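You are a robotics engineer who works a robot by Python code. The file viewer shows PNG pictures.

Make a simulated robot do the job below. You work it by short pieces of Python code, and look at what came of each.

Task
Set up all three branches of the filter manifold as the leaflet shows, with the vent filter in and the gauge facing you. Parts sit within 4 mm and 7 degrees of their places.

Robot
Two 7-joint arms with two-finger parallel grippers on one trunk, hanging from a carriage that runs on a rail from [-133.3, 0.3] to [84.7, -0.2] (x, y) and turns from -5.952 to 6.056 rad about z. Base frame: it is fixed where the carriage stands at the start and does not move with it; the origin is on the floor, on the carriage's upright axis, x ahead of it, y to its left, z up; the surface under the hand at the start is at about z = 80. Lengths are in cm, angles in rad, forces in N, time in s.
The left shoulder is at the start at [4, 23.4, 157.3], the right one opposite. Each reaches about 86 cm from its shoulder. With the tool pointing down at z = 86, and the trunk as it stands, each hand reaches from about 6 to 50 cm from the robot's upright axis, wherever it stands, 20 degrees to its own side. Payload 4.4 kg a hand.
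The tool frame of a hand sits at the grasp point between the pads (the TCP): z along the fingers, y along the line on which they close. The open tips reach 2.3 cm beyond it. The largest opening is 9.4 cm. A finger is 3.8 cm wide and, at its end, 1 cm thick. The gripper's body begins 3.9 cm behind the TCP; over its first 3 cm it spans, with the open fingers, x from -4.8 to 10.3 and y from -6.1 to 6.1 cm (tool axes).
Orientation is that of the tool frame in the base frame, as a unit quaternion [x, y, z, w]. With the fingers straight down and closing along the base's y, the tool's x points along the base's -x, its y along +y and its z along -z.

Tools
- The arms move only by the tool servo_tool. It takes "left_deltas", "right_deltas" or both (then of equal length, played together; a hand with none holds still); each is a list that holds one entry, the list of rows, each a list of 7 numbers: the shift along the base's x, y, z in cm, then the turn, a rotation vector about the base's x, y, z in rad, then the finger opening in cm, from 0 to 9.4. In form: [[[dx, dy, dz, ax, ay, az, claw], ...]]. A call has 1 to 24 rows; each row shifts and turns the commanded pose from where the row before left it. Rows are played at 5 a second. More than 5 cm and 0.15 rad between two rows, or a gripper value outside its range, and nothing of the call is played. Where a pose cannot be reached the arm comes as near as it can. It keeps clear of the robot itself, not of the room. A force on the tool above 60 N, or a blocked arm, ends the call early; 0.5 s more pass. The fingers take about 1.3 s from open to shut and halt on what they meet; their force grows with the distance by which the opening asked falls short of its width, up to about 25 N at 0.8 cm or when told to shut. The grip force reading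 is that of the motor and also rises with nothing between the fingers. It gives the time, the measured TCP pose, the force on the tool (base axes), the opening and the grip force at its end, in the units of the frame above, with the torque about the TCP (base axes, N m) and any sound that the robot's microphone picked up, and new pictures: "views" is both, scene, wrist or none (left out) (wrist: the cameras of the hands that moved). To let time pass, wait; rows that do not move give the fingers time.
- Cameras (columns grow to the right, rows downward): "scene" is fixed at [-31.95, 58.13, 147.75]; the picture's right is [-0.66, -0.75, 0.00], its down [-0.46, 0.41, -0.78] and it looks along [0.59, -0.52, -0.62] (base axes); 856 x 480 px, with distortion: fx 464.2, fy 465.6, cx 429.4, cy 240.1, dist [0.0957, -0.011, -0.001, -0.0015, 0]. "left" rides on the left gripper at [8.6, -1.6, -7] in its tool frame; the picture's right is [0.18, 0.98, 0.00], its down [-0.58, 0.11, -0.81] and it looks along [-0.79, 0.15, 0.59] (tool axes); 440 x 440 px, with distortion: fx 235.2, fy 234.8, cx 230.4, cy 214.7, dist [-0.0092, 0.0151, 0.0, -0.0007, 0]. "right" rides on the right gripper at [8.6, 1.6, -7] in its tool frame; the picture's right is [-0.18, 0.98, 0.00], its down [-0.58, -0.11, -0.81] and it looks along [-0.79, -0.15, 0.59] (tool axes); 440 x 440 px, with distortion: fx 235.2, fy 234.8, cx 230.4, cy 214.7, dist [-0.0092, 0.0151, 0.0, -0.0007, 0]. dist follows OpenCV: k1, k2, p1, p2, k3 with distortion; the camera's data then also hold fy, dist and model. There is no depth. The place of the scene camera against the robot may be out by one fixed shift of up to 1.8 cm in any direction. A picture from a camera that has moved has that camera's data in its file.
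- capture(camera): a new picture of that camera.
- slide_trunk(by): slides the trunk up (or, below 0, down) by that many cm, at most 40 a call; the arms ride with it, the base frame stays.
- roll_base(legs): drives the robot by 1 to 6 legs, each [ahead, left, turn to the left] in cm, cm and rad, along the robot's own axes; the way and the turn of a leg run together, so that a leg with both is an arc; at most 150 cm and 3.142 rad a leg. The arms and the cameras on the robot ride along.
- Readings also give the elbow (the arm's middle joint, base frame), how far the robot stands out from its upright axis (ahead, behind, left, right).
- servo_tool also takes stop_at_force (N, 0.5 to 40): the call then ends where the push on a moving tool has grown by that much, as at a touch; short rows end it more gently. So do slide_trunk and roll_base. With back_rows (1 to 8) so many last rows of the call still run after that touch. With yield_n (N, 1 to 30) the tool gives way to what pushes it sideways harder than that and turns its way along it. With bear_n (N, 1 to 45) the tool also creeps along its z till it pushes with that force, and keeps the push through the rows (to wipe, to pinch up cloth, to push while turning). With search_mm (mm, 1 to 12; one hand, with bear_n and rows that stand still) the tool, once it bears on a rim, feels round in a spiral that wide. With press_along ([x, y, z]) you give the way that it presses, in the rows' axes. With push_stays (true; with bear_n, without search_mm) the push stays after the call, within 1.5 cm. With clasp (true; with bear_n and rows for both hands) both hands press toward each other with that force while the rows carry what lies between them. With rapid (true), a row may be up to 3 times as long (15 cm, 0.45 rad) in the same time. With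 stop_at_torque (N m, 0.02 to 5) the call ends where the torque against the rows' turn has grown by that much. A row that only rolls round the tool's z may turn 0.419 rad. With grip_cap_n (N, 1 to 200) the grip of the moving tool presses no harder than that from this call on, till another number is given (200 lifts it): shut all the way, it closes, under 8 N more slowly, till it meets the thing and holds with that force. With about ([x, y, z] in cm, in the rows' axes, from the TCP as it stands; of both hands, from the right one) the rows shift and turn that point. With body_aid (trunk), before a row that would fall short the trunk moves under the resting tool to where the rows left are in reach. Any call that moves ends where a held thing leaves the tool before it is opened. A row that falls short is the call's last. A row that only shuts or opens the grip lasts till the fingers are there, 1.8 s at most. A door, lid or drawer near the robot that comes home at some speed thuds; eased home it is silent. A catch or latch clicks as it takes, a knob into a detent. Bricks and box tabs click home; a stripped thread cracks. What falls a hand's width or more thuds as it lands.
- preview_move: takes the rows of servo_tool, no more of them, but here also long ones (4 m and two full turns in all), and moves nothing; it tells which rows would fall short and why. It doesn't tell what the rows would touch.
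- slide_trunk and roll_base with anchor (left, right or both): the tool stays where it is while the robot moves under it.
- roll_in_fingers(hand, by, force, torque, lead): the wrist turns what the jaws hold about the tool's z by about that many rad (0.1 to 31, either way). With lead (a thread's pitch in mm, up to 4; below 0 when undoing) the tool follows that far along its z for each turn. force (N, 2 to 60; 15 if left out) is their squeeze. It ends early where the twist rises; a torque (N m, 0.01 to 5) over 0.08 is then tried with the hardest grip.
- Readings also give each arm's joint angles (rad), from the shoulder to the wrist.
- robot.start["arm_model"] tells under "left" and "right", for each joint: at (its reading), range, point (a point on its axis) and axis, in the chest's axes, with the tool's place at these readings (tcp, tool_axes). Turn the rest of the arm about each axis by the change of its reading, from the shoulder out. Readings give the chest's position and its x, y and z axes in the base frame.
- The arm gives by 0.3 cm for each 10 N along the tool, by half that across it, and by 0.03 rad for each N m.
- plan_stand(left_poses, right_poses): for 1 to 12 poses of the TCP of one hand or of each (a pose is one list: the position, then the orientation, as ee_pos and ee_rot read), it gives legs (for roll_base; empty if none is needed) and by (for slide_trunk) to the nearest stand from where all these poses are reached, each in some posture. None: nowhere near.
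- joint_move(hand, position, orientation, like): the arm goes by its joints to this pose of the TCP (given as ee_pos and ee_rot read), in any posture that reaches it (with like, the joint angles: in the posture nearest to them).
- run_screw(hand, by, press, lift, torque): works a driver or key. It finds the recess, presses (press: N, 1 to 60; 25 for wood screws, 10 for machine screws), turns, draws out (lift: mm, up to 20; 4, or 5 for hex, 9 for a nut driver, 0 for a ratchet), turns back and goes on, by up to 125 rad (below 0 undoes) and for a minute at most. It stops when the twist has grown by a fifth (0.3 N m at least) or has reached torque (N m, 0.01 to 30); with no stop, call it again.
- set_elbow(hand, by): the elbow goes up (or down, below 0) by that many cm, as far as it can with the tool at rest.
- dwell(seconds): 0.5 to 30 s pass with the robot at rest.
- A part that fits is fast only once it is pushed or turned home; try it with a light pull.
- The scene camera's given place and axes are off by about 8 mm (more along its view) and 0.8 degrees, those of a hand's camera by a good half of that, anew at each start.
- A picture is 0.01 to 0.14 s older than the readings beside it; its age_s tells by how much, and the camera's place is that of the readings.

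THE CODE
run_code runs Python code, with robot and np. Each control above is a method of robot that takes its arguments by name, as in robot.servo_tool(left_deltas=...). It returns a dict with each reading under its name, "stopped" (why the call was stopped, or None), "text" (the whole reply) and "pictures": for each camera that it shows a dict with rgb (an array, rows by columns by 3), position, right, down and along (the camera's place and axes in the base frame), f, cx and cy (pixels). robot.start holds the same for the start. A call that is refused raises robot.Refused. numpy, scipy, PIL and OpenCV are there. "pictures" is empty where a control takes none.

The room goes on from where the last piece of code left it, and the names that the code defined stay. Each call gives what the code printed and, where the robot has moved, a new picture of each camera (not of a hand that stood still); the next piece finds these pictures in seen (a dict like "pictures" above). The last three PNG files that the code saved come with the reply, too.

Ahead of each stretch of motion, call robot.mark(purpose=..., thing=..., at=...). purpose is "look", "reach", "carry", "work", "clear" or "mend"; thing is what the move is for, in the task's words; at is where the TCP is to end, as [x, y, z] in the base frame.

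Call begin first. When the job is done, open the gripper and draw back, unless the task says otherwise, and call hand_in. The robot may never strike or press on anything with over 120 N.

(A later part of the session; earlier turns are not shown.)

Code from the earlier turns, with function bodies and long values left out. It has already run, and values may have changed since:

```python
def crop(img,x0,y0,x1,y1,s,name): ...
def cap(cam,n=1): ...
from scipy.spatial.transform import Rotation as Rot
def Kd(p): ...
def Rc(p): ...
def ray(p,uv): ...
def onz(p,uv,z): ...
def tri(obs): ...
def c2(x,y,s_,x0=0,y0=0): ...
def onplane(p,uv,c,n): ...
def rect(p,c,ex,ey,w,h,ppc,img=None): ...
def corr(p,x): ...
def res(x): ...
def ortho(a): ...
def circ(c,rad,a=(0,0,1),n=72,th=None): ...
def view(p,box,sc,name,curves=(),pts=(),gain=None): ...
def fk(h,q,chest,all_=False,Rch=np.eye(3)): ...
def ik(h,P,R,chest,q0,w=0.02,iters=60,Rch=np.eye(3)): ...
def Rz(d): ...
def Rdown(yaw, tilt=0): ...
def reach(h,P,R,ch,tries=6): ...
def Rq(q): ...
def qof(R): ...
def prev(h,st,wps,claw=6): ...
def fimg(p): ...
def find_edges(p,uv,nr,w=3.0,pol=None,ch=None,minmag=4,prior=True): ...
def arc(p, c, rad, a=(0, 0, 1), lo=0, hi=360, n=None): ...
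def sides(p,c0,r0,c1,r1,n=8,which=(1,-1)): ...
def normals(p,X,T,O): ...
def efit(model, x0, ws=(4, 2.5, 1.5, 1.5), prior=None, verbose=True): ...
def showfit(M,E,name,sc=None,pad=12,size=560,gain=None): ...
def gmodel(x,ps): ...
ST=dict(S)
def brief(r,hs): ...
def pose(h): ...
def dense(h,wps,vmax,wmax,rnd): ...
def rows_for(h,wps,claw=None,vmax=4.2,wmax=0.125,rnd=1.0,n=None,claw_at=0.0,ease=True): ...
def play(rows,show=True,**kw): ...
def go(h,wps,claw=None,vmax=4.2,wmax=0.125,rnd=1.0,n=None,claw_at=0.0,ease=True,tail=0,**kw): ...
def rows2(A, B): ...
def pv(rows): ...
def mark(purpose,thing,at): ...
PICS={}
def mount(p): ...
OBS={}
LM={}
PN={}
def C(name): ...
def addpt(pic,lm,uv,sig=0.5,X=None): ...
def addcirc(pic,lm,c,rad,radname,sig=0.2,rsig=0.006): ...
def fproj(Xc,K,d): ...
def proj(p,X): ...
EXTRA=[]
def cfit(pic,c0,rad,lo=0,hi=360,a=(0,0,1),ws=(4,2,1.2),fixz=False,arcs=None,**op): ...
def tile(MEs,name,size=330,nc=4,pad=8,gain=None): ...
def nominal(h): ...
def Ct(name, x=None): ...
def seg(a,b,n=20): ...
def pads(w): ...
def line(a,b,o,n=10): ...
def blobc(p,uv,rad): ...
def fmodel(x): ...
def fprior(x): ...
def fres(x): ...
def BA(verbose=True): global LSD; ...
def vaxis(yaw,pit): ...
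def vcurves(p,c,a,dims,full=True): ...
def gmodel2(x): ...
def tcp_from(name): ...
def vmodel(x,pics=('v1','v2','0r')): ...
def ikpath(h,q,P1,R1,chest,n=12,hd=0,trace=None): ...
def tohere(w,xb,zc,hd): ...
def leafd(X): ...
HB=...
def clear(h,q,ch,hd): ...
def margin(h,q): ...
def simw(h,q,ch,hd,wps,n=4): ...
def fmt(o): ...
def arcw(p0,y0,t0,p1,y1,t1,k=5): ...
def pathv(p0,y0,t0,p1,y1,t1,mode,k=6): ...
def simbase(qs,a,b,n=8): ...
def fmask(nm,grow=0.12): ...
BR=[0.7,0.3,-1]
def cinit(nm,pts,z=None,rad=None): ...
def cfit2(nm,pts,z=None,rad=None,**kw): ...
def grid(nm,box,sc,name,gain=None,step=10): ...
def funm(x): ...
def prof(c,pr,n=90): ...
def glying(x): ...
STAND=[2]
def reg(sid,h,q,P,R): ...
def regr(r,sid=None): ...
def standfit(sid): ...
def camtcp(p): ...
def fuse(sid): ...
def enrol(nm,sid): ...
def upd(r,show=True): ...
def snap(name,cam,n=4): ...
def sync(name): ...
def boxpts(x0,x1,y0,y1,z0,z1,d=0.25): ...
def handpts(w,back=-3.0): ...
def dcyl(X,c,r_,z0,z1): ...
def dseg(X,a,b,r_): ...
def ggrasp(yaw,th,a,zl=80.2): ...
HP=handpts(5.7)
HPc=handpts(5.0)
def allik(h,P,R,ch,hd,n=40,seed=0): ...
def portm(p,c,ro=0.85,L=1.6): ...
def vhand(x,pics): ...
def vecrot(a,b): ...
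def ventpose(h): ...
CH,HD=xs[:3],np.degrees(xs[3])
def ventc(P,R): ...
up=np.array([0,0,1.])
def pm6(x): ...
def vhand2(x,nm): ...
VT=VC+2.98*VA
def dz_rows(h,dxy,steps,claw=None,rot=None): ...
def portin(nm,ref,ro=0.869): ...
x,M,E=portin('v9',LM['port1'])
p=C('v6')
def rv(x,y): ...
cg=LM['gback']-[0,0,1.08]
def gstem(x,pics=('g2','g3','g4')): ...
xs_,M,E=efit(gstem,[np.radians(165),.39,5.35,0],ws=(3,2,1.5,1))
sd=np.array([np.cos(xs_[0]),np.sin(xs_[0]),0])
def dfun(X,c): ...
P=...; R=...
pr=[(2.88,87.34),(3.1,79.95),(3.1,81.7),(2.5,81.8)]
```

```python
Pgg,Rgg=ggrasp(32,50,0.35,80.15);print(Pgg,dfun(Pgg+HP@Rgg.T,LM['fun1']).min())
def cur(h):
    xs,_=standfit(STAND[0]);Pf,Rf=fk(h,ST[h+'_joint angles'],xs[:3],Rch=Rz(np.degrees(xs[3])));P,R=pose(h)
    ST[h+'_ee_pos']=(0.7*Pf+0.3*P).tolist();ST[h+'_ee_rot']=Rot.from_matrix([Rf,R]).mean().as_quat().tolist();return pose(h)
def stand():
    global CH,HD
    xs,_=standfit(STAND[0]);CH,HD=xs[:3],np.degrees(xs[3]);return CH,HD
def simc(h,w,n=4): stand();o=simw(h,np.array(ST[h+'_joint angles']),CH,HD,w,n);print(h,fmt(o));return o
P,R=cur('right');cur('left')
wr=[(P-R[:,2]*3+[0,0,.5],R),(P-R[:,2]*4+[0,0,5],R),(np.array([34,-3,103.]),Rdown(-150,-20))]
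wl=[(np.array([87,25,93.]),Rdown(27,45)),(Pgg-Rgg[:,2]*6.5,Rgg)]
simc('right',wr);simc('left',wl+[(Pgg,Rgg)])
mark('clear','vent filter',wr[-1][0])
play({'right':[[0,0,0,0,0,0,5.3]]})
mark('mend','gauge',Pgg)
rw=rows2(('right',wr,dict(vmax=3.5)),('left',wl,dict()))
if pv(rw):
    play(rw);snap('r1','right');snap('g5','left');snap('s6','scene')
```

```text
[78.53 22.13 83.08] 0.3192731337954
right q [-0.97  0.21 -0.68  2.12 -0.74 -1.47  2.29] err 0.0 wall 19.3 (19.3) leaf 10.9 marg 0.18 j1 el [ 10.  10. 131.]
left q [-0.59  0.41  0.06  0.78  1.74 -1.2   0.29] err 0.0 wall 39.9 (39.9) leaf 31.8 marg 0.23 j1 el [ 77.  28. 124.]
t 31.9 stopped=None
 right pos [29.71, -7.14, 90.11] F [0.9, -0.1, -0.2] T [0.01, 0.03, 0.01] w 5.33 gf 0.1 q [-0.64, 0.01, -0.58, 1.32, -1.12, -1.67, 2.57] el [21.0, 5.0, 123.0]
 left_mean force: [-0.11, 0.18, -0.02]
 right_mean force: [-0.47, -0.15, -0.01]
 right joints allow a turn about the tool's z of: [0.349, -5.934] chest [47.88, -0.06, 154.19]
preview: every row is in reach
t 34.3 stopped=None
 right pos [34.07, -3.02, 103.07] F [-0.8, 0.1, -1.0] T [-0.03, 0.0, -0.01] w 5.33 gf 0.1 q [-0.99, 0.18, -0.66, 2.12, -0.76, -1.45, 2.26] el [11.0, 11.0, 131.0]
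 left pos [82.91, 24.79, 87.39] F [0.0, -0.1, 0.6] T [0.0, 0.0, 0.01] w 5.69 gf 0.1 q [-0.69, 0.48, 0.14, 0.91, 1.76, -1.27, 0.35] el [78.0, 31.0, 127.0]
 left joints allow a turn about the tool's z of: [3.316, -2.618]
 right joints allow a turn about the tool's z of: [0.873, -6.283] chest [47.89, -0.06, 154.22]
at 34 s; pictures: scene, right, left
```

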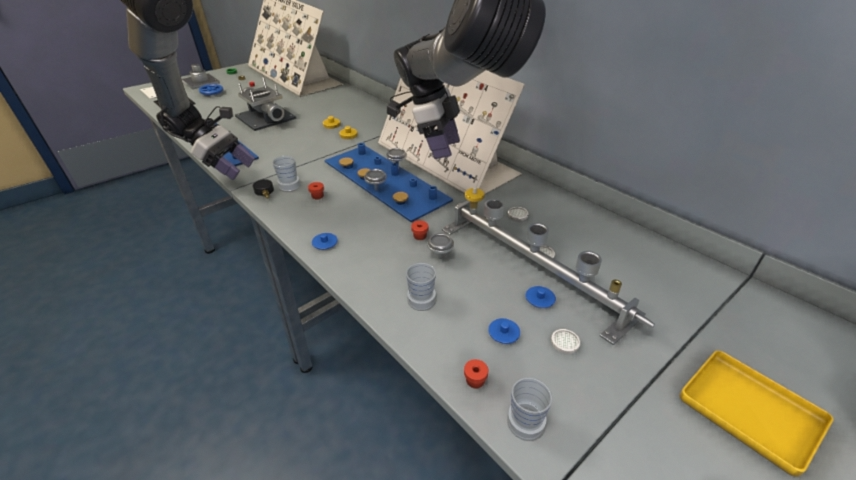

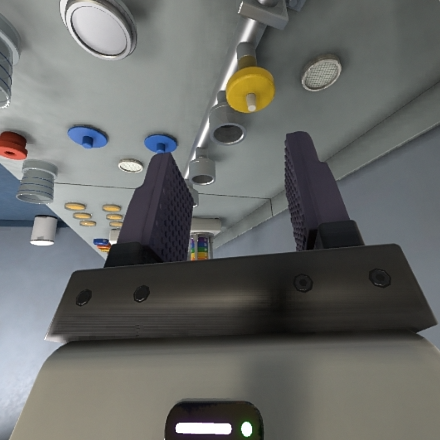

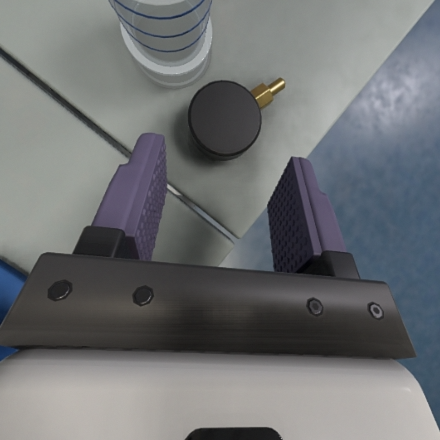

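```python
ME=[]
c,rad,M,E=cfit('g5',LM['gback'],2.28,fixz=True,ws=(2,1.2,1),pol=-1);ME.append((M,E));addcirc('g5','gback',c,rad,'gback',.25,.006)
c2_,rad2,M,E=cfit('g5',LM['gback']-[0,0,.08],2.45,fixz=True,ws=(2,1.2,1),arcs=[(90,270,dict(pol=1))]);ME.append((M,E))
tile(ME,'a.png',size=500,gain=.6)
BA();print(LM['gback'],LSD['gback'])
grid('r1',(0,0,360,270),3.8,'b.png',gain=.9,step=20)
pr=[(2.88,87.34),(2.8,79.95),(2.8,81.7),(2.4,81.8)]
view(C('g5'),(100,0,300,170),5,'c.png',prof(LM['fun1'],pr),gain=.8);
```

```text
g5 [77.75 21.59 82.02] r 2.303 n 60 med 0.09
g5 [77.76 21.58 81.94] r 2.476 n 30 med 0.07
chi2/n 0.19
scene [-0.32 -0.16 -0.18 -0.4  -0.44  0.25] +- [0.47 0.37 0.36 0.18 0.22 0.14]
right [-0.18 -0.11  0.14 -0.13  0.28  0.03] +- [0.02 0.06 0.06 0.1  0.07 0.05]
left [ 0.39 -0.27  0.49  0.16 -0.   -0.55] +- [0.02 0.06 0.07 0.11 0.07 0.05]
{'frit': 1.91, 'stop': 1.973, 'post': 1.095, 'post2': 0.995, 'gback': 2.284, 'funrim': 2.883, 'port': 0.869}
[77.79 21.65 82.06] [0.06 0.04 0.06]
at 34 s; pictures: a.png, b.png, c.png
```

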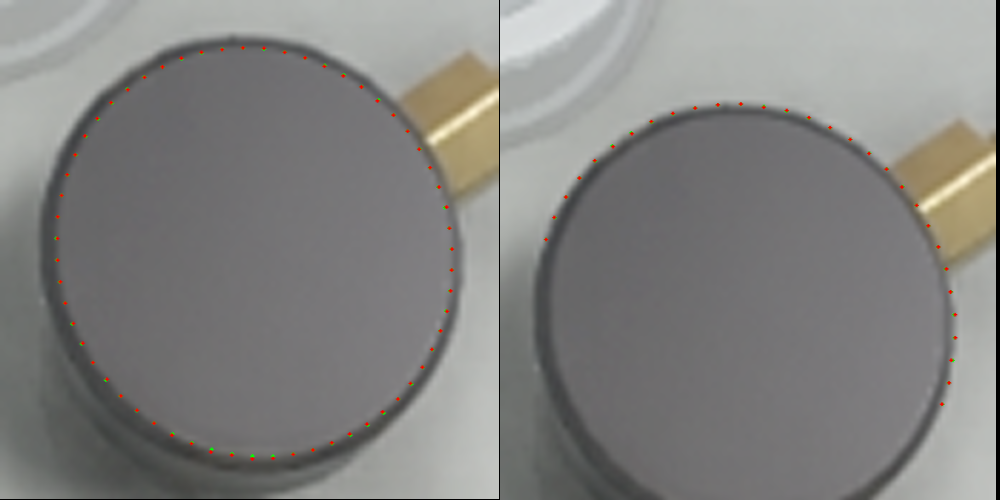

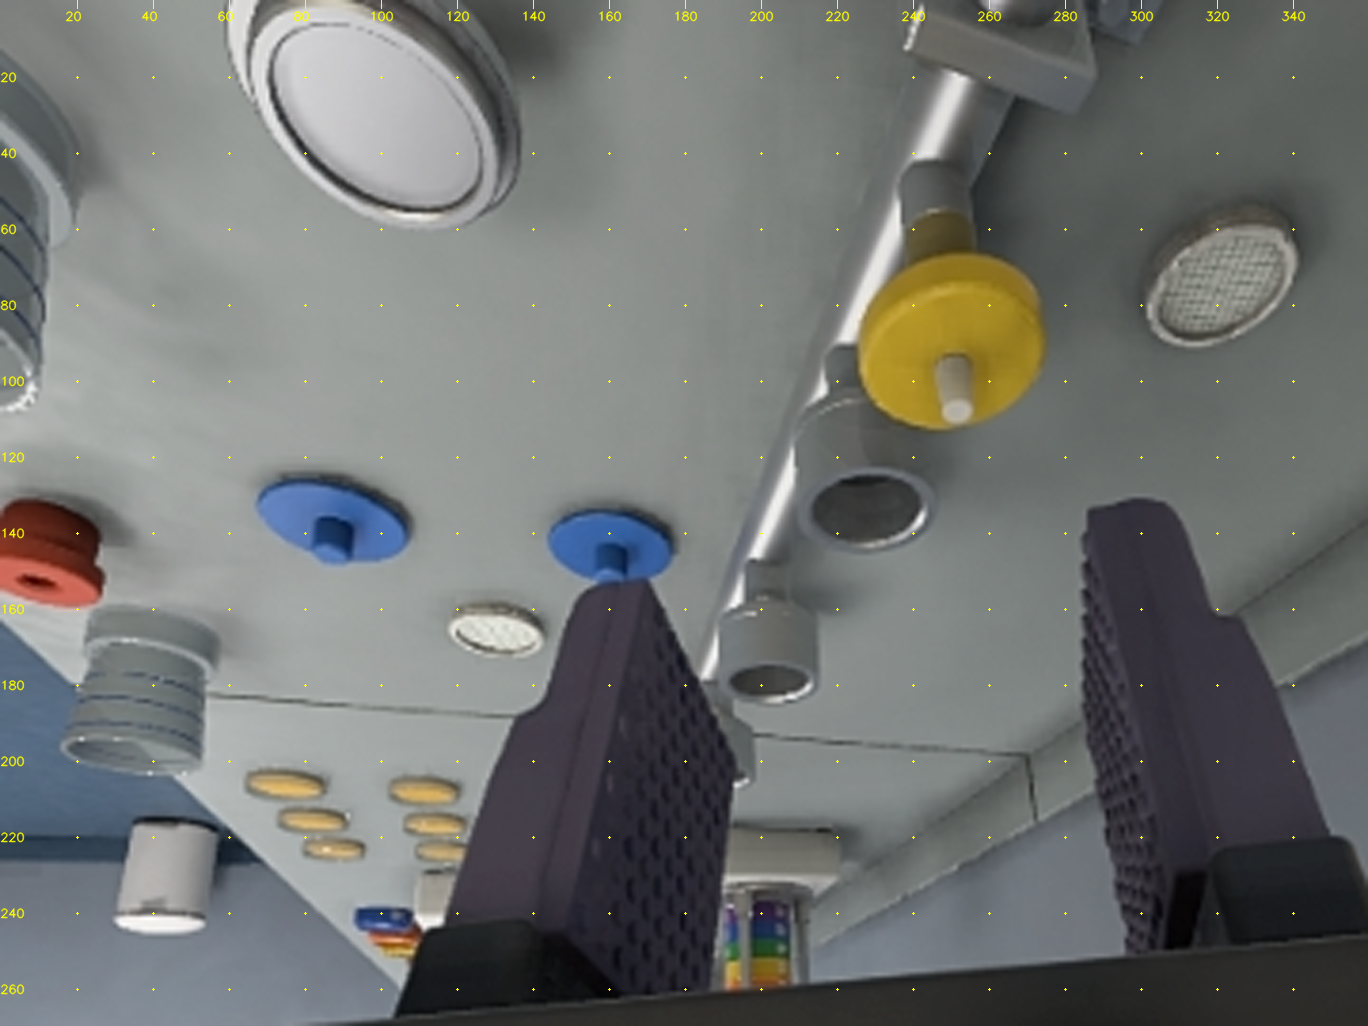

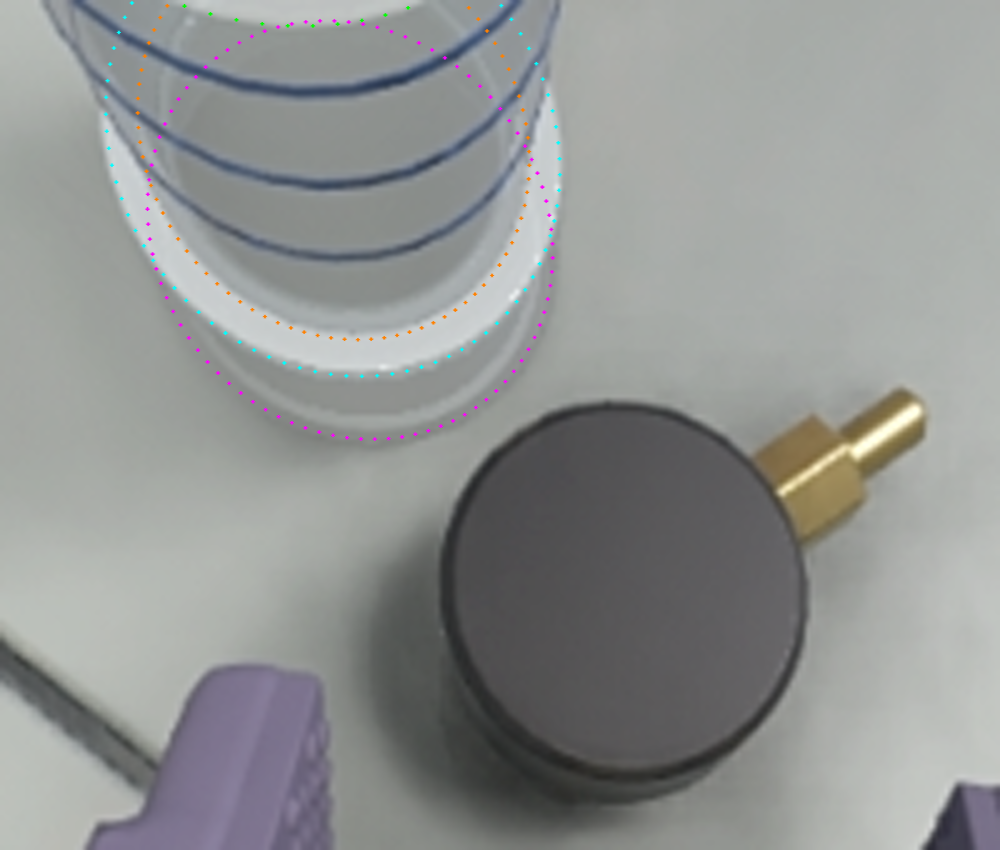

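```python
print('tall device base',onz(C('r1'),(221,218),80),onz(C('r1'),(192,218),80))
cg=LM['gback']-[0,0,1.08];Pgg,Rgg=ggrasp(32,50,0.33,80.17);sync('g5')
mark('mend','gauge',Pgg)
r_=go('left',[(Pgg,Rgg)],vmax=1.6);snap('g6','left');P,R=tcp_from('g6');print(P-Pgg,'gauge in tool',R.T@(cg-P))
c,rad,M,E=cfit('g6',LM['gback'],2.29,fixz=True,ws=(2,1.2,1),pol=-1);off=(R.T@(c-P))[1];print('lateral',off)
if abs(off)<0.2 and np.linalg.norm(r_['left_contact_force'])<4:
    play({'left':[[0,0,0,0,0,0,0.0]]*2});snap('g7','left')
```

```text
tall device base [-44.94 -29.51  80.  ] [-46.45 -17.73  80.  ]
t 35.7 stopped=None
 left pos [78.55, 22.09, 83.14] F [0.2, 0.0, -0.1] T [0.01, 0.0, 0.01] w 5.69 gf 0.0 q [-0.58, 0.39, 0.09, 0.77, 1.71, -1.21, 0.29] el [77.0, 28.0, 124.0]
 left joints allow a turn about the tool's z of: [3.142, -2.793] chest [47.87, -0.06, 154.22]
[ 0.02 -0.11 -0.06] gauge in tool [-1.05  0.11  1.96]
g6 [77.73 21.55 82.06] r 2.305 n 50 med 0.07
lateral 0.05564008343049183
t 36.9 stopped=None
 left pos [78.57, 22.09, 83.15] F [1.0, -0.5, 1.1] T [-0.06, -0.03, 0.03] w 4.86 gf 24.5 q [-0.58, 0.39, 0.09, 0.77, 1.71, -1.21, 0.29] el [77.0, 28.0, 124.0]
 left_mean force: [-0.22, -0.08, 0.12]
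 right_mean force: [0.19, -0.14, 0.08]
 left joints allow a turn about the tool's z of: [3.142, -2.793] chest [47.88, -0.06, 154.22]
at 37 s; pictures: scene, left
```

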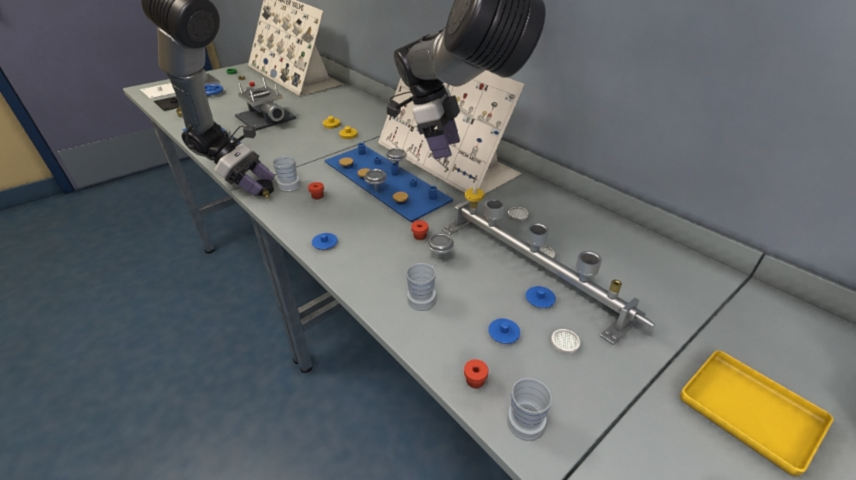

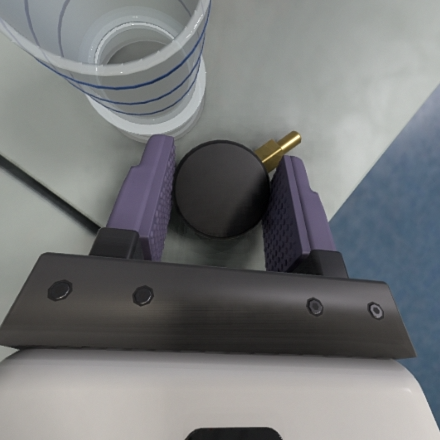

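```python
P7,R7=tcp_from('g7')
def gframe(x): return Rot.from_rotvec(x[3:6]).as_matrix()@GR0
GR0=R7.T@np.array([sd,[0,0,-1.],np.cross(sd,[0,0,-1.])]).T   # columns: stem, face normal, side (tool axes)
def ghand(x,pics,rb=2.29):
    G=gframe(x);s_,n=G[:,0],G[:,1];c=x[:3];o=[]
    for nm in pics:
        p=Ct(nm);o+=[(p,arc(p,c-n*1.08,rb,n),dict(pol=-1)),(p,sides(p,c+s_*3.95,.37,c+s_*5.0,.37,10),dict(ch=BR,pol=-1))]
        cc=c+s_*5.37;v=np.cross(s_,p['position']-cc);v/=np.linalg.norm(v);o.append((p,line(cc-v*.12,cc+v*.12,s_,4),dict(ch=BR,pol=-1)))
    return o
xgh,M,E=efit(lambda x:ghand(x,['g7']),np.r_[R7.T@(cg-P7)*[1,0,1],0,0,0],ws=(3,2,1.2,1),prior=lambda x:list(np.cross(gframe(x)[:,1],GR0[:,1])/0.004));showfit(M,E,'a.png',size=700,gain=.7)
GC=xgh[:3];GR=gframe(xgh);GT=GC+GR[:,0]*5.37
port2=onplane(C('0s'),c2(466,428,10,570,240),np.array([0,-7.72,0]),np.array([0,1.,0]));print(port2,onz(C('0s'),c2(466,428,10,570,240),88.42))
GW=np.array([[0,0,-1.],[0,1,0],[1,0,0]]).T;Rgi=GW@GR.T;port2=np.array([-7.3,-7.72,88.42])
def gpose(h): return port2+[0,0,h]-Rgi@GT
cur('left');cur('right')
wl=[(Pgg-Rgg[:,2]*2+[0,0,1.5],Rgg),(Pgg+[3,2,9],Rgg),(np.array([80,16,99.]),Rdown(32,40))]
wr=[(np.array([28,-8,110.]),Rdown(-140,-25))]
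ql=simc('left',wl)['q'];qr=simc('right',wr)['q']
for xb in [-32,-40,-48,-55]:
    ch2=np.array([xb,0,154.2]);so=allik('left',gpose(5),Rgi,ch2,HD,60);print(xb,fk('left',ql,ch2,Rch=Rz(HD))[0])
    seen_=set()
    for m,q,el in so:
        key=(q[5]>0,q[4]>0,q[2]>-1.2)
        if key in seen_: continue
        seen_.add(key);o=simw('left',q,ch2,HD,[(gpose(-1.7),Rgi)]);print('    %.2f'%m,q,np.round(el),'dq %.1f'%np.abs(q-ql).max(),'| seated marg %.2f j%d'%o['marg'])
```

```text
fit [-0.91, 0.02, 1.997, 0.001, 0.001, -0.003] | n,med px [(38, 0.08), (15, 0.05), (4, 0.2)]
[-7.32 -7.72 88.19] [-7.41 -7.47 88.42]
left q [-1.07  0.54  0.19  1.79  1.5  -0.97  1.02] err 0.0 wall 39.9 (39.9) leaf 33.5 marg 0.08 j1 el [ 77.  39. 136.]
right q [-1.08  0.38 -0.61  2.4  -0.76 -1.54  2.09] err 0.0 wall 19.3 (19.3) leaf 19.4 marg 0.08 j1 el [  4.   8. 135.]
-32 [ 0.15 16.08 98.98]
    0.26 [ 0.89  0.2  -2.27  1.57 -1.8   1.75  1.63] [  7. -16. 129.] dq 3.3 | seated marg 0.27 j3
    0.10 [-0.34 -0.29 -0.21  1.57  1.96  1.91  0.04] [-23.  10. 120.] dq 2.9 | seated marg 0.11 j2
    0.10 [ 0.77  0.28 -2.08  1.57  1.18 -1.91 -1.56] [  8. -12. 127.] dq 2.6 | seated marg 0.13 j6
-40 [-7.85 16.08 98.98]
    0.27 [ 0.93  0.37 -2.26  1.6   1.24 -1.74 -1.64] [  5. -13. 131.] dq 2.7 | seated marg 0.29 j6
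    0.26 [ 0.93  0.37 -2.25  1.6  -1.91  1.75  1.5 ] [  5. -13. 131.] dq 3.4 | seated marg 0.29 j6
    0.17 [-0.27 -0.24 -0.07  1.6   1.98  1.82 -0.09] [-28.   9. 118.] dq 2.8 | seated marg 0.17 j2
-48 [-15.85  16.08  98.98]
    0.29 [ 0.96  0.51 -2.24  1.57  1.14 -1.71 -1.81] [  1. -10. 133.] dq 2.8 | seated marg 0.32 j6
    0.23 [ 0.9   0.55 -2.13  1.57 -2.07  1.78  1.3 ] [  1.  -8. 132.] dq 3.6 | seated marg 0.26 j6
    0.19 [-0.18 -0.1  -0.01  1.57  2.11  1.81 -0.16] [-30.   8. 117.] dq 2.8 | seated marg 0.22 j6
    0.09 [-0.18 -0.23  0.14  1.57 -1.18 -1.68  2.91] [-34.   6. 118.] dq 2.7 | seated marg 0.02 j7
-55 [-22.85  16.08  98.98]
    0.32 [ 0.96  0.63 -2.18  1.5   1.05 -1.68 -1.98] [ -3.  -7. 135.] dq 3.0 | seated marg 0.35 j6
    0.30 [ 0.93  0.65 -2.13  1.5  -2.12  1.71  1.15] [ -3.  -6. 134.] dq 3.6 | seated marg 0.33 j6
    0.23 [-0.07 -0.17  0.27  1.5   1.99  1.6  -0.31] [-37.   4. 117.] dq 2.6 | seated marg 0.24 j2
    0.15 [-0.08 -0.14  0.22  1.5  -1.11 -1.63  2.85] [-36.   5. 117.] dq 2.6 | seated marg 0.02 j7
at 37 s; pictures: a.png
```

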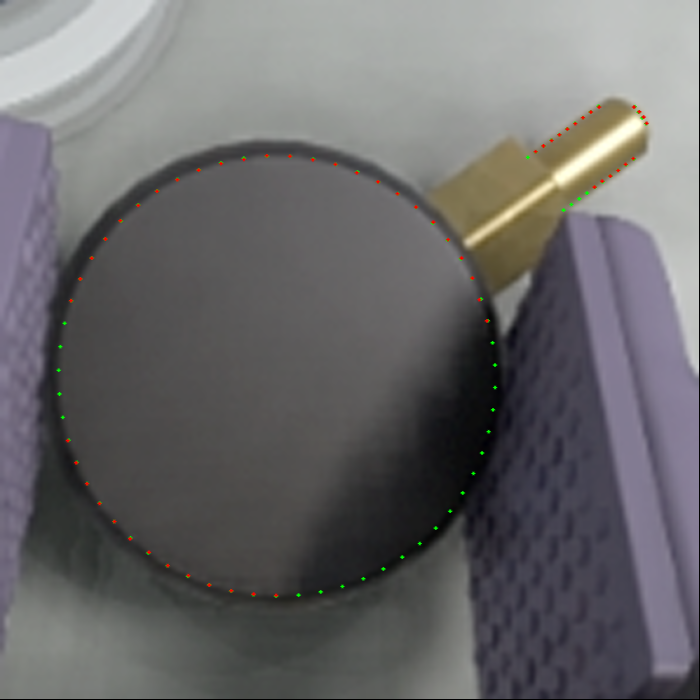

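```python
wl=[(Pgg-Rgg[:,2]*2+[0,0,1.5],Rgg),(Pgg+[3,2,9],Rgg),(np.array([86,4,103.]),Rdown(25,30))]
ql=simc('left',wl)['q']
GP=np.vstack([GC+circ([0,0,0],2.5,GR[:,1],16)+s_*GR[:,1] for s_ in(-1.1,1.1)]+[GT]);HG=np.vstack([HB,GP])
for xb in [-42,-48]:
  ch2=np.array([xb,0,154.2])
  for hv in (6,9):
    for q0 in ([-0.18,-0.1,-0.01,1.57,2.11,1.81,-0.16],[0.93,0.37,-2.26,1.6,1.24,-1.74,-1.64]):
        qe,e,er,el=ik('left',gpose(hv),Rgi,ch2,q0,Rch=Rz(HD));o=[]
        for f in np.linspace(0,1,9):
            P,R,pts,_=fk('left',ql+(qe-ql)*f,ch2,True,Rz(HD));X=P+HG@R.T;o.append((P,X[:,2].min(),pts[3],clear('left',ql+(qe-ql)*f,ch2,HD)[0]))
        print(xb,hv,qe,'low %.1f wall %.1f'%(min(t[1] for t in o),min(t[3] for t in o)),[np.round(t[0]).astype(int).tolist() for t in o])
```

```text
left q [-0.85  0.75  0.09  1.99  1.21 -1.06  1.51] err 0.0 wall 38.2 (38.2) leaf 25.8 marg 0.19 j1 el [ 86.  34. 134.]
-42 6 [-0.26 -0.18 -0.09  1.63  2.04  1.87 -0.13] low 94.4 wall 14.2 [[-4, 4, 103], [-3, -4, 103], [0, -9, 104], [4, -12, 105], [7, -13, 105], [7, -11, 104], [5, -10, 102], [0, -9, 101], [-8, -10, 100]]
-42 6 [ 0.97  0.41 -2.27  1.63  1.23 -1.74 -1.66] low 92.4 wall 14.2 [[-4, 4, 103], [-12, -1, 101], [-19, -4, 100], [-25, -6, 100], [-29, -7, 100], [-29, -7, 100], [-25, -6, 99], [-18, -7, 99], [-8, -10, 100]]
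-42 9 [-0.27 -0.17 -0.11  1.74  2.01  1.92 -0.2 ] low 97.4 wall 14.2 [[-4, 4, 103], [-3, -4, 103], [0, -10, 105], [3, -13, 107], [6, -13, 108], [7, -12, 107], [5, -10, 105], [0, -9, 104], [-8, -10, 103]]
-42 9 [ 1.01  0.45 -2.26  1.74  1.26 -1.78 -1.62] low 95.0 wall 14.2 [[-4, 4, 103], [-12, -1, 101], [-19, -5, 101], [-25, -7, 102], [-28, -8, 102], [-28, -8, 102], [-25, -7, 101], [-18, -8, 101], [-8, -10, 103]]
-48 6 [-0.19 -0.1  -0.01  1.61  2.1   1.83 -0.19] low 94.4 wall 14.2 [[-10, 4, 103], [-8, -4, 103], [-4, -10, 105], [0, -13, 106], [4, -13, 107], [5, -12, 106], [4, -10, 104], [-1, -9, 101], [-8, -10, 100]]
-48 6 [ 1.01  0.5  -2.3   1.61  1.19 -1.68 -1.78] low 91.2 wall 14.2 [[-10, 4, 103], [-18, -1, 101], [-24, -4, 100], [-29, -6, 99], [-32, -7, 99], [-31, -7, 98], [-27, -7, 98], [-19, -8, 98], [-8, -10, 100]]
-48 9 [-0.21 -0.1  -0.03  1.71  2.08  1.89 -0.26] low 97.4 wall 14.2 [[-10, 4, 103], [-8, -4, 103], [-5, -10, 105], [0, -13, 108], [3, -14, 109], [5, -12, 108], [3, -10, 107], [-1, -9, 104], [-8, -10, 103]]
-48 9 [ 1.07  0.54 -2.3   1.71  1.21 -1.73 -1.74] low 93.6 wall 14.2 [[-10, 4, 103], [-17, -1, 101], [-24, -5, 101], [-29, -7, 101], [-31, -8, 101], [-30, -8, 100], [-26, -7, 100], [-18, -8, 101], [-8, -10, 103]]
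at 37 s; pictures: none, as the robot has not moved
```

```python
wr=[(np.array([29,-8,109.]),Rdown(-142,-25))]
simc('right',wr)
mark('carry','gauge',gpose(-1.7))
rw=rows2(('left',wl,dict()),('right',wr,dict()))
if pv(rw):
    r_=play(rw);snap('g8','left');snap('r2','right')
    if not r_['stopped'] and r_['left_width']>4.5:
        def rail(x,dh=0):
            stand();d=x-CH[0];a=np.radians(HD)
            r_=upd(robot.roll_base(legs=[[float(d*np.cos(a)),float(-d*np.sin(a)),float(dh)]]),False);brief(r_,['left','right']);print(r_['robot x, y, heading']);return r_
        print('ready')
```

```text
right q [-1.05  0.34 -0.61  2.36 -0.76 -1.55  2.1 ] err 0.0 wall 19.3 (19.3) leaf 19.2 marg 0.11 j1 el [  6.   8. 134.]
preview: every row is in reach
t 39.4 stopped=None
 left pos [85.99, 4.03, 103.15] F [-0.1, 0.5, -0.4] T [-0.03, 0.01, -0.02] w 4.86 gf 25.7 q [-0.85, 0.73, 0.11, 2.0, 1.2, -1.09, 1.5] el [85.0, 35.0, 134.0]
 right pos [28.89, -8.07, 108.81] F [-0.9, 0.3, -0.3] T [0.02, -0.02, -0.04] w 5.33 gf 0.2 q [-1.0, 0.4, -0.66, 2.36, -0.74, -1.6, 2.15] el [4.0, 6.0, 133.0]
 left joints allow a turn about the tool's z of: [4.712, -2.094]
 right joints allow a turn about the tool's z of: [1.047, -5.76] chest [47.88, -0.05, 154.16]
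ready
at 39 s; pictures: scene, right, left
```

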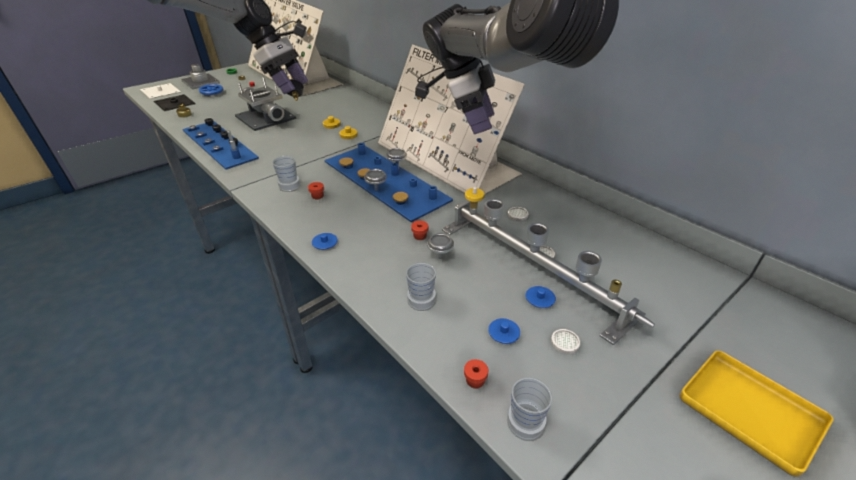

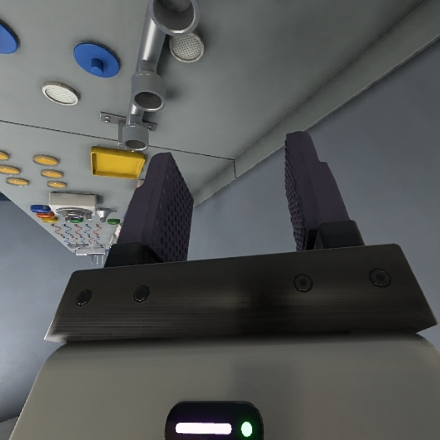

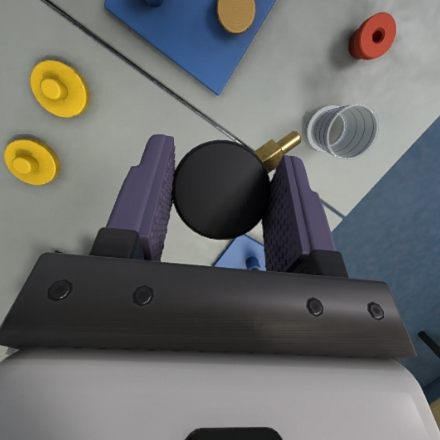

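```python
r_=rail(-46)
snap('g9','left');snap('r3','right');snap('s7','scene');stand();print(CH,HD)
```

```text
t 44.3 stopped=None
 left pos [-7.8, 4.54, 103.16] F [0.2, 0.5, -1.1] T [0.0, 0.02, -0.01] w 4.86 gf 24.5 q [-0.85, 0.73, 0.11, 1.99, 1.2, -1.09, 1.5] el [-9.0, 35.0, 134.0]
 right pos [-64.75, -7.84, 108.87] F [-0.1, -0.5, -0.5] T [0.01, -0.01, 0.0] w 5.33 gf 0.2 q [-1.0, 0.4, -0.66, 2.36, -0.74, -1.6, 2.15] el [-89.0, 6.0, 133.0] chest [-45.93, 0.07, 154.19]
[-46.13, 0.32, -1.115]
[-45.92   0.13 154.2 ] -63.815565375024995
at 44 s; pictures: scene, right, left
```

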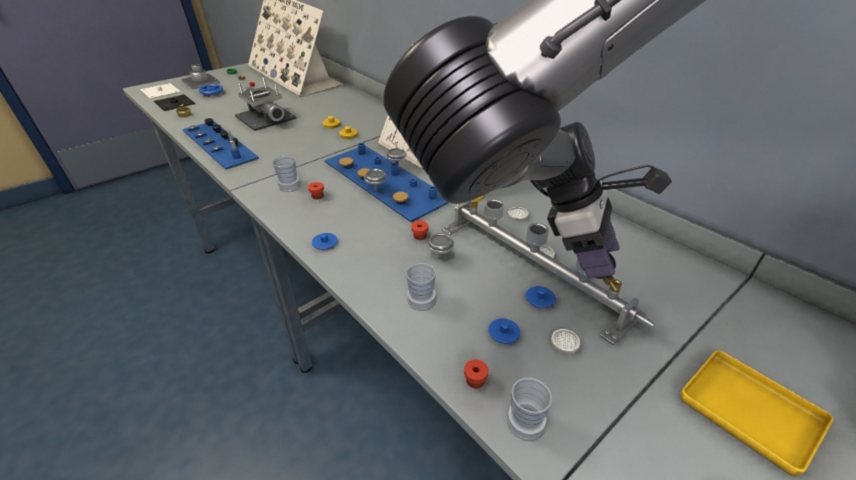

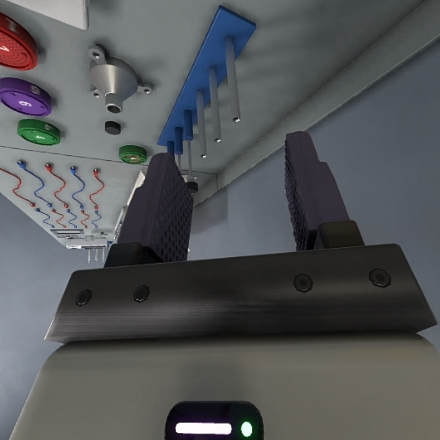

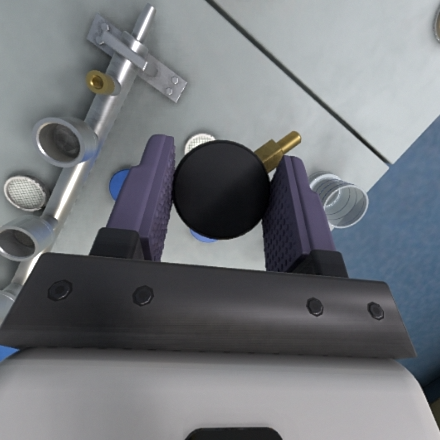

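```python
grid('g9',(0,55,140,275),5,'a.png',gain=.9)
grid('r2',(90,0,220,165),7,'b.png',gain=.8)
print(proj(C('g9'),[port2,LM['cup2'],[-1.3,-7.72,90.3]]))
```

```text
[[ 94.22  79.58]
 [ 14.3  242.75]
 [ 57.1  141.19]]
at 44 s; pictures: a.png, b.png
```

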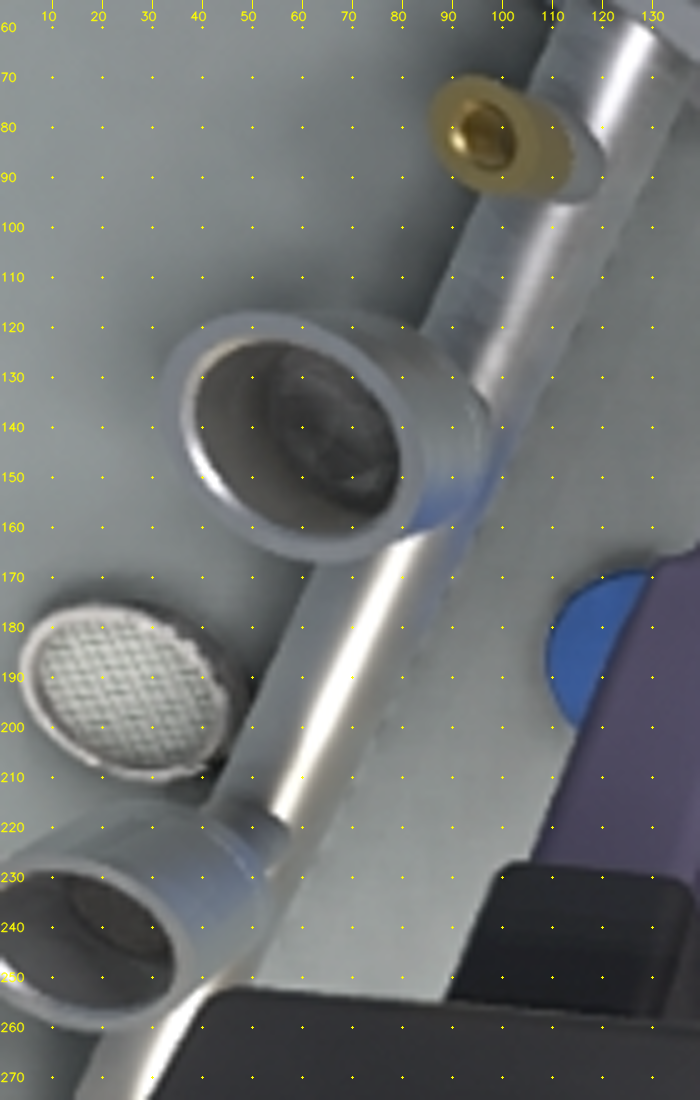

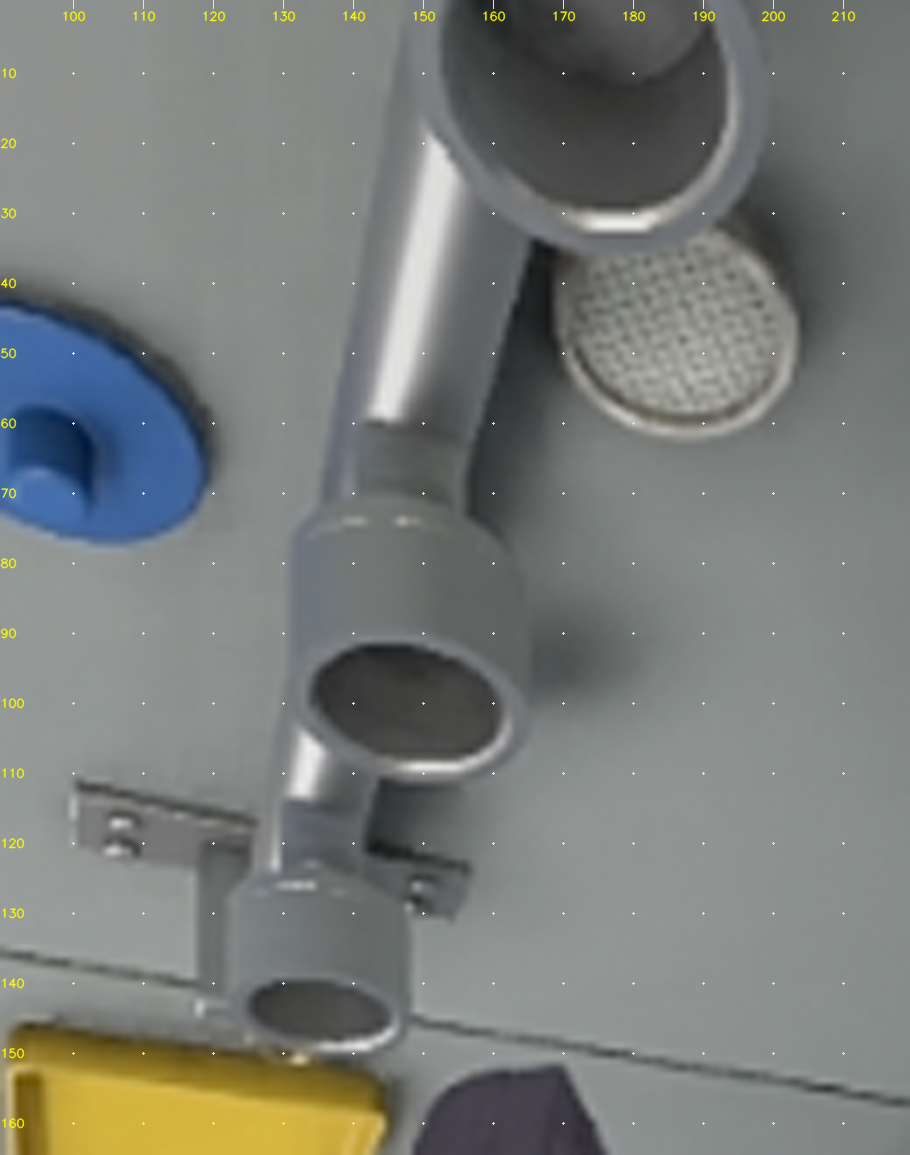

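```python
def cupm(p,c,rb,ch=0.15):
    d=p['position']-c;elv=np.degrees(np.arctan2(d[2],np.hypot(d[0],d[1])))
    if elv>=47: return [(p,arc(p,c-up*ch,rb),dict(pol=1))]
    a=np.degrees(np.arccos(np.clip(np.tan(np.radians(elv)),0,1)))
    return [(p,arc(p,c-up*ch,rb,up,a+20,340-a),dict(pol=1)),(p,arc(p,c,rb+ch,up,-max(a-10,5),max(a-10,5)),dict(pol=1))]
def fitz(nm,model,c0,r0,ws=(3,1.5,1)):
    p=C(nm);x,M,E=efit(lambda x:model(p,np.r_[x[:2],c0[2]],x[2]),[c0[0],c0[1],r0],ws=ws,verbose=False);c=np.r_[x[:2],c0[2]]
    rs=np.concatenate([((proj(p,m[1][0]).reshape(-1,2)-e)*n).sum(1)[ok] for m,(e,n,ok,wt) in zip(M,E)])
    print(nm,c,'r %.3f n %d med %.2f'%(x[2],len(rs),np.median(np.abs(rs))));return c,x[2],M,E
ME=[];LM['cup3']=np.array([-1.3,-7.72,90.35]);LM['port2']=port2.copy()
for nm,lm in [('g9','cup3'),('g9','cup2'),('r2','cup1'),('r2','cup2'),('r2','cup3'),('r1','cup1'),('r1','cup2'),('v5','cup1'),('0s','cup1'),('0s','cup2'),('0s','cup3')]:
    c,rad,M,E=fitz(nm,cupm,LM[lm],1.68,ws=(3,1.5,1) if nm in('g9','r2','r1') else (1.5,1));ME.append((M,E));far=np.linalg.norm(c-C(nm)['position'])
    addcirc(nm,lm,c,rad,'bore',0.25 if nm!='0s' else .3,0.006+far*0.0003*(2 if nm=='0s' else 1))
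OBS.pop(('v5','cup2'))
def porttop(p,c,ro): return [(p,arc(p,c,ro-.02,up,95,265),dict(ch=BR,pol=-1)),(p,sides(p,c-up*.15,ro,c-up*1.3,ro,6),dict(ch=BR,pol=-1))]
for nm in ('g9','0s'):
    c,rad,M,E=fitz(nm,porttop,LM['port2'],.87,ws=(3,1.5,1) if nm=='g9' else (1.5,1));ME.append((M,E));addcirc(nm,'port2',c,rad,'port',.3,.015 if nm=='g9' else .04)
def memtop(p,c,ro): return [(p,arc(p,c,ro,up,70,290),dict(pol=-1))]
for nm,lm,uv in [('g9','mem2',(24.5,193)),('r2','mem2',(186,47)),('v5','mem2',(107.5,233.3)),('r1','mem1',(321.5,74)),('0s','mem1',c2(512,131,4,390,180)),('r2','mem3',(60,94.5)),('r1','mem3',(130,166.5)),('0s','mem3',c2(703,638,4,390,180))]:
    c,rad,M,E=fitz(nm,memtop,onz(C(nm),uv,80.8),2.4,ws=(2.5,1.5,1));ME.append((M,E));addcirc(nm,lm,c,rad,'mem',.35,.015)
tile(ME,'a.png',nc=6,size=240,pad=6,gain=.8)
EXTRA.append(lambda L,R:[(L['cup1'][2]-L['cup2'][2])/0.005,(L['cup3'][2]-L['cup2'][2])/0.005,(L['port1'][2]-L['port2'][2])/0.02]+list((L['cup1']+L['cup3']-2*L['cup2'])[:2]/0.005)+[(L['port1'][1]-(1.25*L['cup1'][1]-.25*L['cup3'][1]))/0.005,(L['port2'][1]-(1.25*L['cup3'][1]-.25*L['cup1'][1]))/0.005])
EXTRA.append(lambda L,R:[(L['mem1'][2]-L['mem2'][2])/0.01,(L['mem3'][2]-L['mem2'][2])/0.01])
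BA()
for k in ['port1','cup1','cup2','cup3','port2','mem1','mem2','mem3']: print(k,np.round(LM[k],3).tolist(),LSD[k])
print({k:np.round(v[:3],2).tolist() for k,v in PN.items()})
```

```text
g9 [-1.22 -7.55 90.35] r 1.643 n 60 med 0.11
Traceback (most recent call last):
  File "code63", line 13, in <module>
    c,rad,M,E=fitz(nm,cupm,LM[lm],1.68,ws=(3,1.5,1) if nm in('g9','r2','r1') else (1.5,1));ME.append((M,E));far=np.linalg.norm(c-C(nm)['position'])
              ~~~~^^^^^^^^^^^^^^^^^^^^^^^^^^^^^^^^^^^^^^^^^^^^^^^^^^^^^^^^^^^^^^^^^^^^^^^^
  File "code63", line 8, in fitz
    p=C(nm);x,M,E=efit(lambda x:model(p,np.r_[x[:2],c0[2]],x[2]),[c0[0],c0[1],r0],ws=ws,verbose=False);c=np.r_[x[:2],c0[2]]
                  ~~~~^^^^^^^^^^^^^^^^^^^^^^^^^^^^^^^^^^^^^^^^^^^^^^^^^^^^^^^^^^^^^^^^^^^^^^^^^^^^^^^^
  File "code11", line 54, in efit
    so=least_squares(res,x,loss='cauchy',f_scale=max(1.0,w/2),x_scale='jac',max_nfev=30);x=so.x
  File "code11", line 52, in res
    o=[((proj(p,cv[0]).reshape(-1,2)-e)*n).sum(1)[ok]*wt/0.4 for (p,cv,op),(e,n,ok,wt) in zip(model(x),E)]
         ~~~~~~~~~~~~~~~~~~~~~~~~~~~^~
ValueError: operands could not be broadcast together with shapes (37,2) (47,2)
at 44 s; pictures: none, as the robot has not moved
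```

```python
def cupm(p,c,rb,ch=0.15):
    d=p['position']-c;elv=np.degrees(np.arctan2(d[2],np.hypot(d[0],d[1])))
    a=np.degrees(np.arccos(np.clip(np.tan(np.radians(elv)),0,1)));k=ch*np.clip((45-elv)/3,0,1)
    return [(p,arc(p,c-up*ch,rb,up,a+25,335-a,n=44),dict(pol=1)),(p,arc(p,c-up*(ch-k),rb+k,up,-max(a-10,18),max(a-10,18),n=10),dict(pol=1))]
ME=[]
for nm,lm in [('g9','cup3'),('g9','cup2'),('r2','cup1'),('r2','cup2'),('r2','cup3'),('r1','cup1'),('r1','cup2'),('v5','cup1'),('0s','cup1'),('0s','cup2'),('0s','cup3')]:
    c,rad,M,E=fitz(nm,cupm,LM[lm],1.65,ws=(3,1.5,1) if nm in('g9','r2','r1') else (1.5,1));ME.append((M,E));far=np.linalg.norm(c-C(nm)['position'])
    addcirc(nm,lm,c,rad,'bore',0.25 if nm!='0s' else .3,0.006+far*0.0003*(2 if nm=='0s' else 1))
OBS.pop(('v5','cup2'))
def porttop(p,c,ro): return [(p,arc(p,c,ro-.02,up,95,265),dict(ch=BR,pol=-1)),(p,sides(p,c-up*.15,ro,c-up*1.3,ro,6),dict(ch=BR,pol=-1))]
for nm in ('g9','0s'):
    c,rad,M,E=fitz(nm,porttop,LM['port2'],.87,ws=(3,1.5,1) if nm=='g9' else (1.5,1));ME.append((M,E));addcirc(nm,'port2',c,rad,'port',.3,.015 if nm=='g9' else .04)
def memtop(p,c,ro): return [(p,arc(p,c,ro,up,70,290),dict(pol=-1))]
for nm,lm,uv in [('g9','mem2',(24.5,193)),('r2','mem2',(186,47)),('v5','mem2',(107.5,233.3)),('r1','mem1',(321.5,74)),('0s','mem1',c2(512,131,4,390,180)),('r2','mem3',(60,94.5)),('r1','mem3',(130,166.5)),('0s','mem3',c2(703,638,4,390,180))]:
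    c,rad,M,E=fitz(nm,memtop,onz(C(nm),uv,80.8),2.4,ws=(2.5,1.5,1));ME.append((M,E));addcirc(nm,lm,c,rad,'mem',.35,.015)
tile(ME,'a.png',nc=6,size=240,pad=6,gain=.8)
EXTRA.append(lambda L,R:[(L['cup1'][2]-L['cup2'][2])/0.005,(L['cup3'][2]-L['cup2'][2])/0.005,(L['port1'][2]-L['port2'][2])/0.02]+list((L['cup1']+L['cup3']-2*L['cup2'])[:2]/0.005)+[(L['port1'][1]-(1.25*L['cup1'][1]-.25*L['cup3'][1]))/0.005,(L['port2'][1]-(1.25*L['cup3'][1]-.25*L['cup1'][1]))/0.005])
EXTRA.append(lambda L,R:[(L['mem1'][2]-L['mem2'][2])/0.01,(L['mem3'][2]-L['mem2'][2])/0.01])
BA()
for k in ['port1','cup1','cup2','cup3','port2','mem1','mem2','mem3']: print(k,np.round(LM[k],3).tolist(),LSD[k])
print({k:np.round(v[:3],2).tolist() for k,v in PN.items()})
```

```text
g9 [-1.22 -7.55 90.35] r 1.643 n 54 med 0.11
g9 [10.88 -7.62 90.37] r 1.698 n 18 med 0.09
r2 [22.48 -7.7  90.3 ] r 1.688 n 32 med 0.14
r2 [10.46 -7.68 90.37] r 1.639 n 54 med 0.07
r2 [-1.6  -7.66 90.35] r 1.621 n 54 med 0.12
r1 [22.46 -7.69 90.3 ] r 1.634 n 54 med 0.10
r1 [10.54 -7.59 90.37] r 1.601 n 54 med 0.12
v5 [22.33 -7.55 90.3 ] r 1.663 n 54 med 0.23
0s [22.7  -7.66 90.3 ] r 1.579 n 54 med 0.18
0s [10.6  -7.49 90.37] r 1.599 n 54 med 0.14
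0s [-1.44 -7.48 90.35] r 1.591 n 54 med 0.09
g9 [-7.24 -7.53 88.42] r 0.888 n 40 med 0.08
0s [-7.43 -7.45 88.42] r 0.781 n 40 med 0.13
g9 [ 11.64 -12.68  80.8 ] r 2.439 n 36 med 0.11
r2 [ 11.47 -12.88  80.8 ] r 2.449 n 36 med 0.10
v5 [ 11.31 -12.86  80.8 ] r 2.413 n 24 med 0.06
r1 [ 25.31 -20.45  80.8 ] r 2.452 n 36 med 0.09
0s [ 25.36 -20.37  80.8 ] r 2.490 n 35 med 0.10
r2 [-6.4   3.81 80.8 ] r 2.455 n 36 med 0.17
r1 [-5.45  3.81 80.8 ] r 2.161 n 35 med 0.18
0s [-6.3   3.93 80.8 ] r 2.468 n 36 med 0.07
chi2/n 0.44
scene [-0.4  -0.45 -0.14 -0.51 -0.39  0.22] +- [0.31 0.27 0.2  0.14 0.15 0.11]
right [-0.18 -0.09  0.12 -0.09  0.27 -0.  ] +- [0.02 0.05 0.06 0.08 0.06 0.05]
left [ 0.39 -0.28  0.51  0.24 -0.02 -0.54] +- [0.02 0.05 0.06 0.09 0.06 0.05]
{'frit': 1.909, 'stop': 1.971, 'post': 1.097, 'post2': 0.997, 'gback': 2.283, 'funrim': 2.882, 'port': 0.871, 'bore': 1.638, 'mem': 2.44}
  big ('0s', 'cup1') [ 0.15 -0.03] -0.038
  big ('0s', 'cup3') [-0.02 -0.15] -0.029
  big ('0s', 'port2') [-0.13  0.  ] -0.102
  big ('g9', 'cup2') [ 0.26 -0.01] 0.029
  big ('r1', 'mem3') [-0.04  1.46] -0.103
port1 [28.699, -7.647, 88.473] [0.08 0.04 0.06]
cup1 [22.656, -7.629, 90.455] [0.05 0.03 0.06]
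cup2 [10.654, -7.595, 90.455] [0.05 0.04 0.06]
cup3 [-1.348, -7.56, 90.454] [0.06 0.05 0.06]
port2 [-7.332, -7.543, 88.478] [0.06 0.05 0.06]
mem1 [25.352, -20.444, 80.808] [0.07 0.08 0.08]
mem2 [11.524, -12.773, 80.807] [0.07 0.05 0.08]
mem3 [-6.207, 3.84, 80.806] [0.09 0.07 0.08]
{'0l': [-0.0, 0.03, 0.03], '0r': [0.01, 0.01, -0.01], 'g1': [-0.03, 0.0, -0.02], 'g2': [-0.05, -0.02, -0.03], 'g3': [0.02, 0.0, 0.02], 'v1': [0.02, 0.01, -0.02], 'v2': [-0.05, -0.02, 0.05], 'v3': [-0.01, -0.02, 0.01], 'v4': [-0.0, 0.01, -0.01], 'g4': [0.01, 0.0, -0.03], 'v5': [-0.02, -0.0, -0.01], 'v6': [-0.02, 0.02, 0.01], 'g5': [0.03, 0.02, 0.03], 'g9': [-0.01, -0.04, 0.0], 'r1': [0.02, 0.01, -0.02], 'r2': [0.0, -0.03, -0.01]}
at 44 s; pictures: a.png
```

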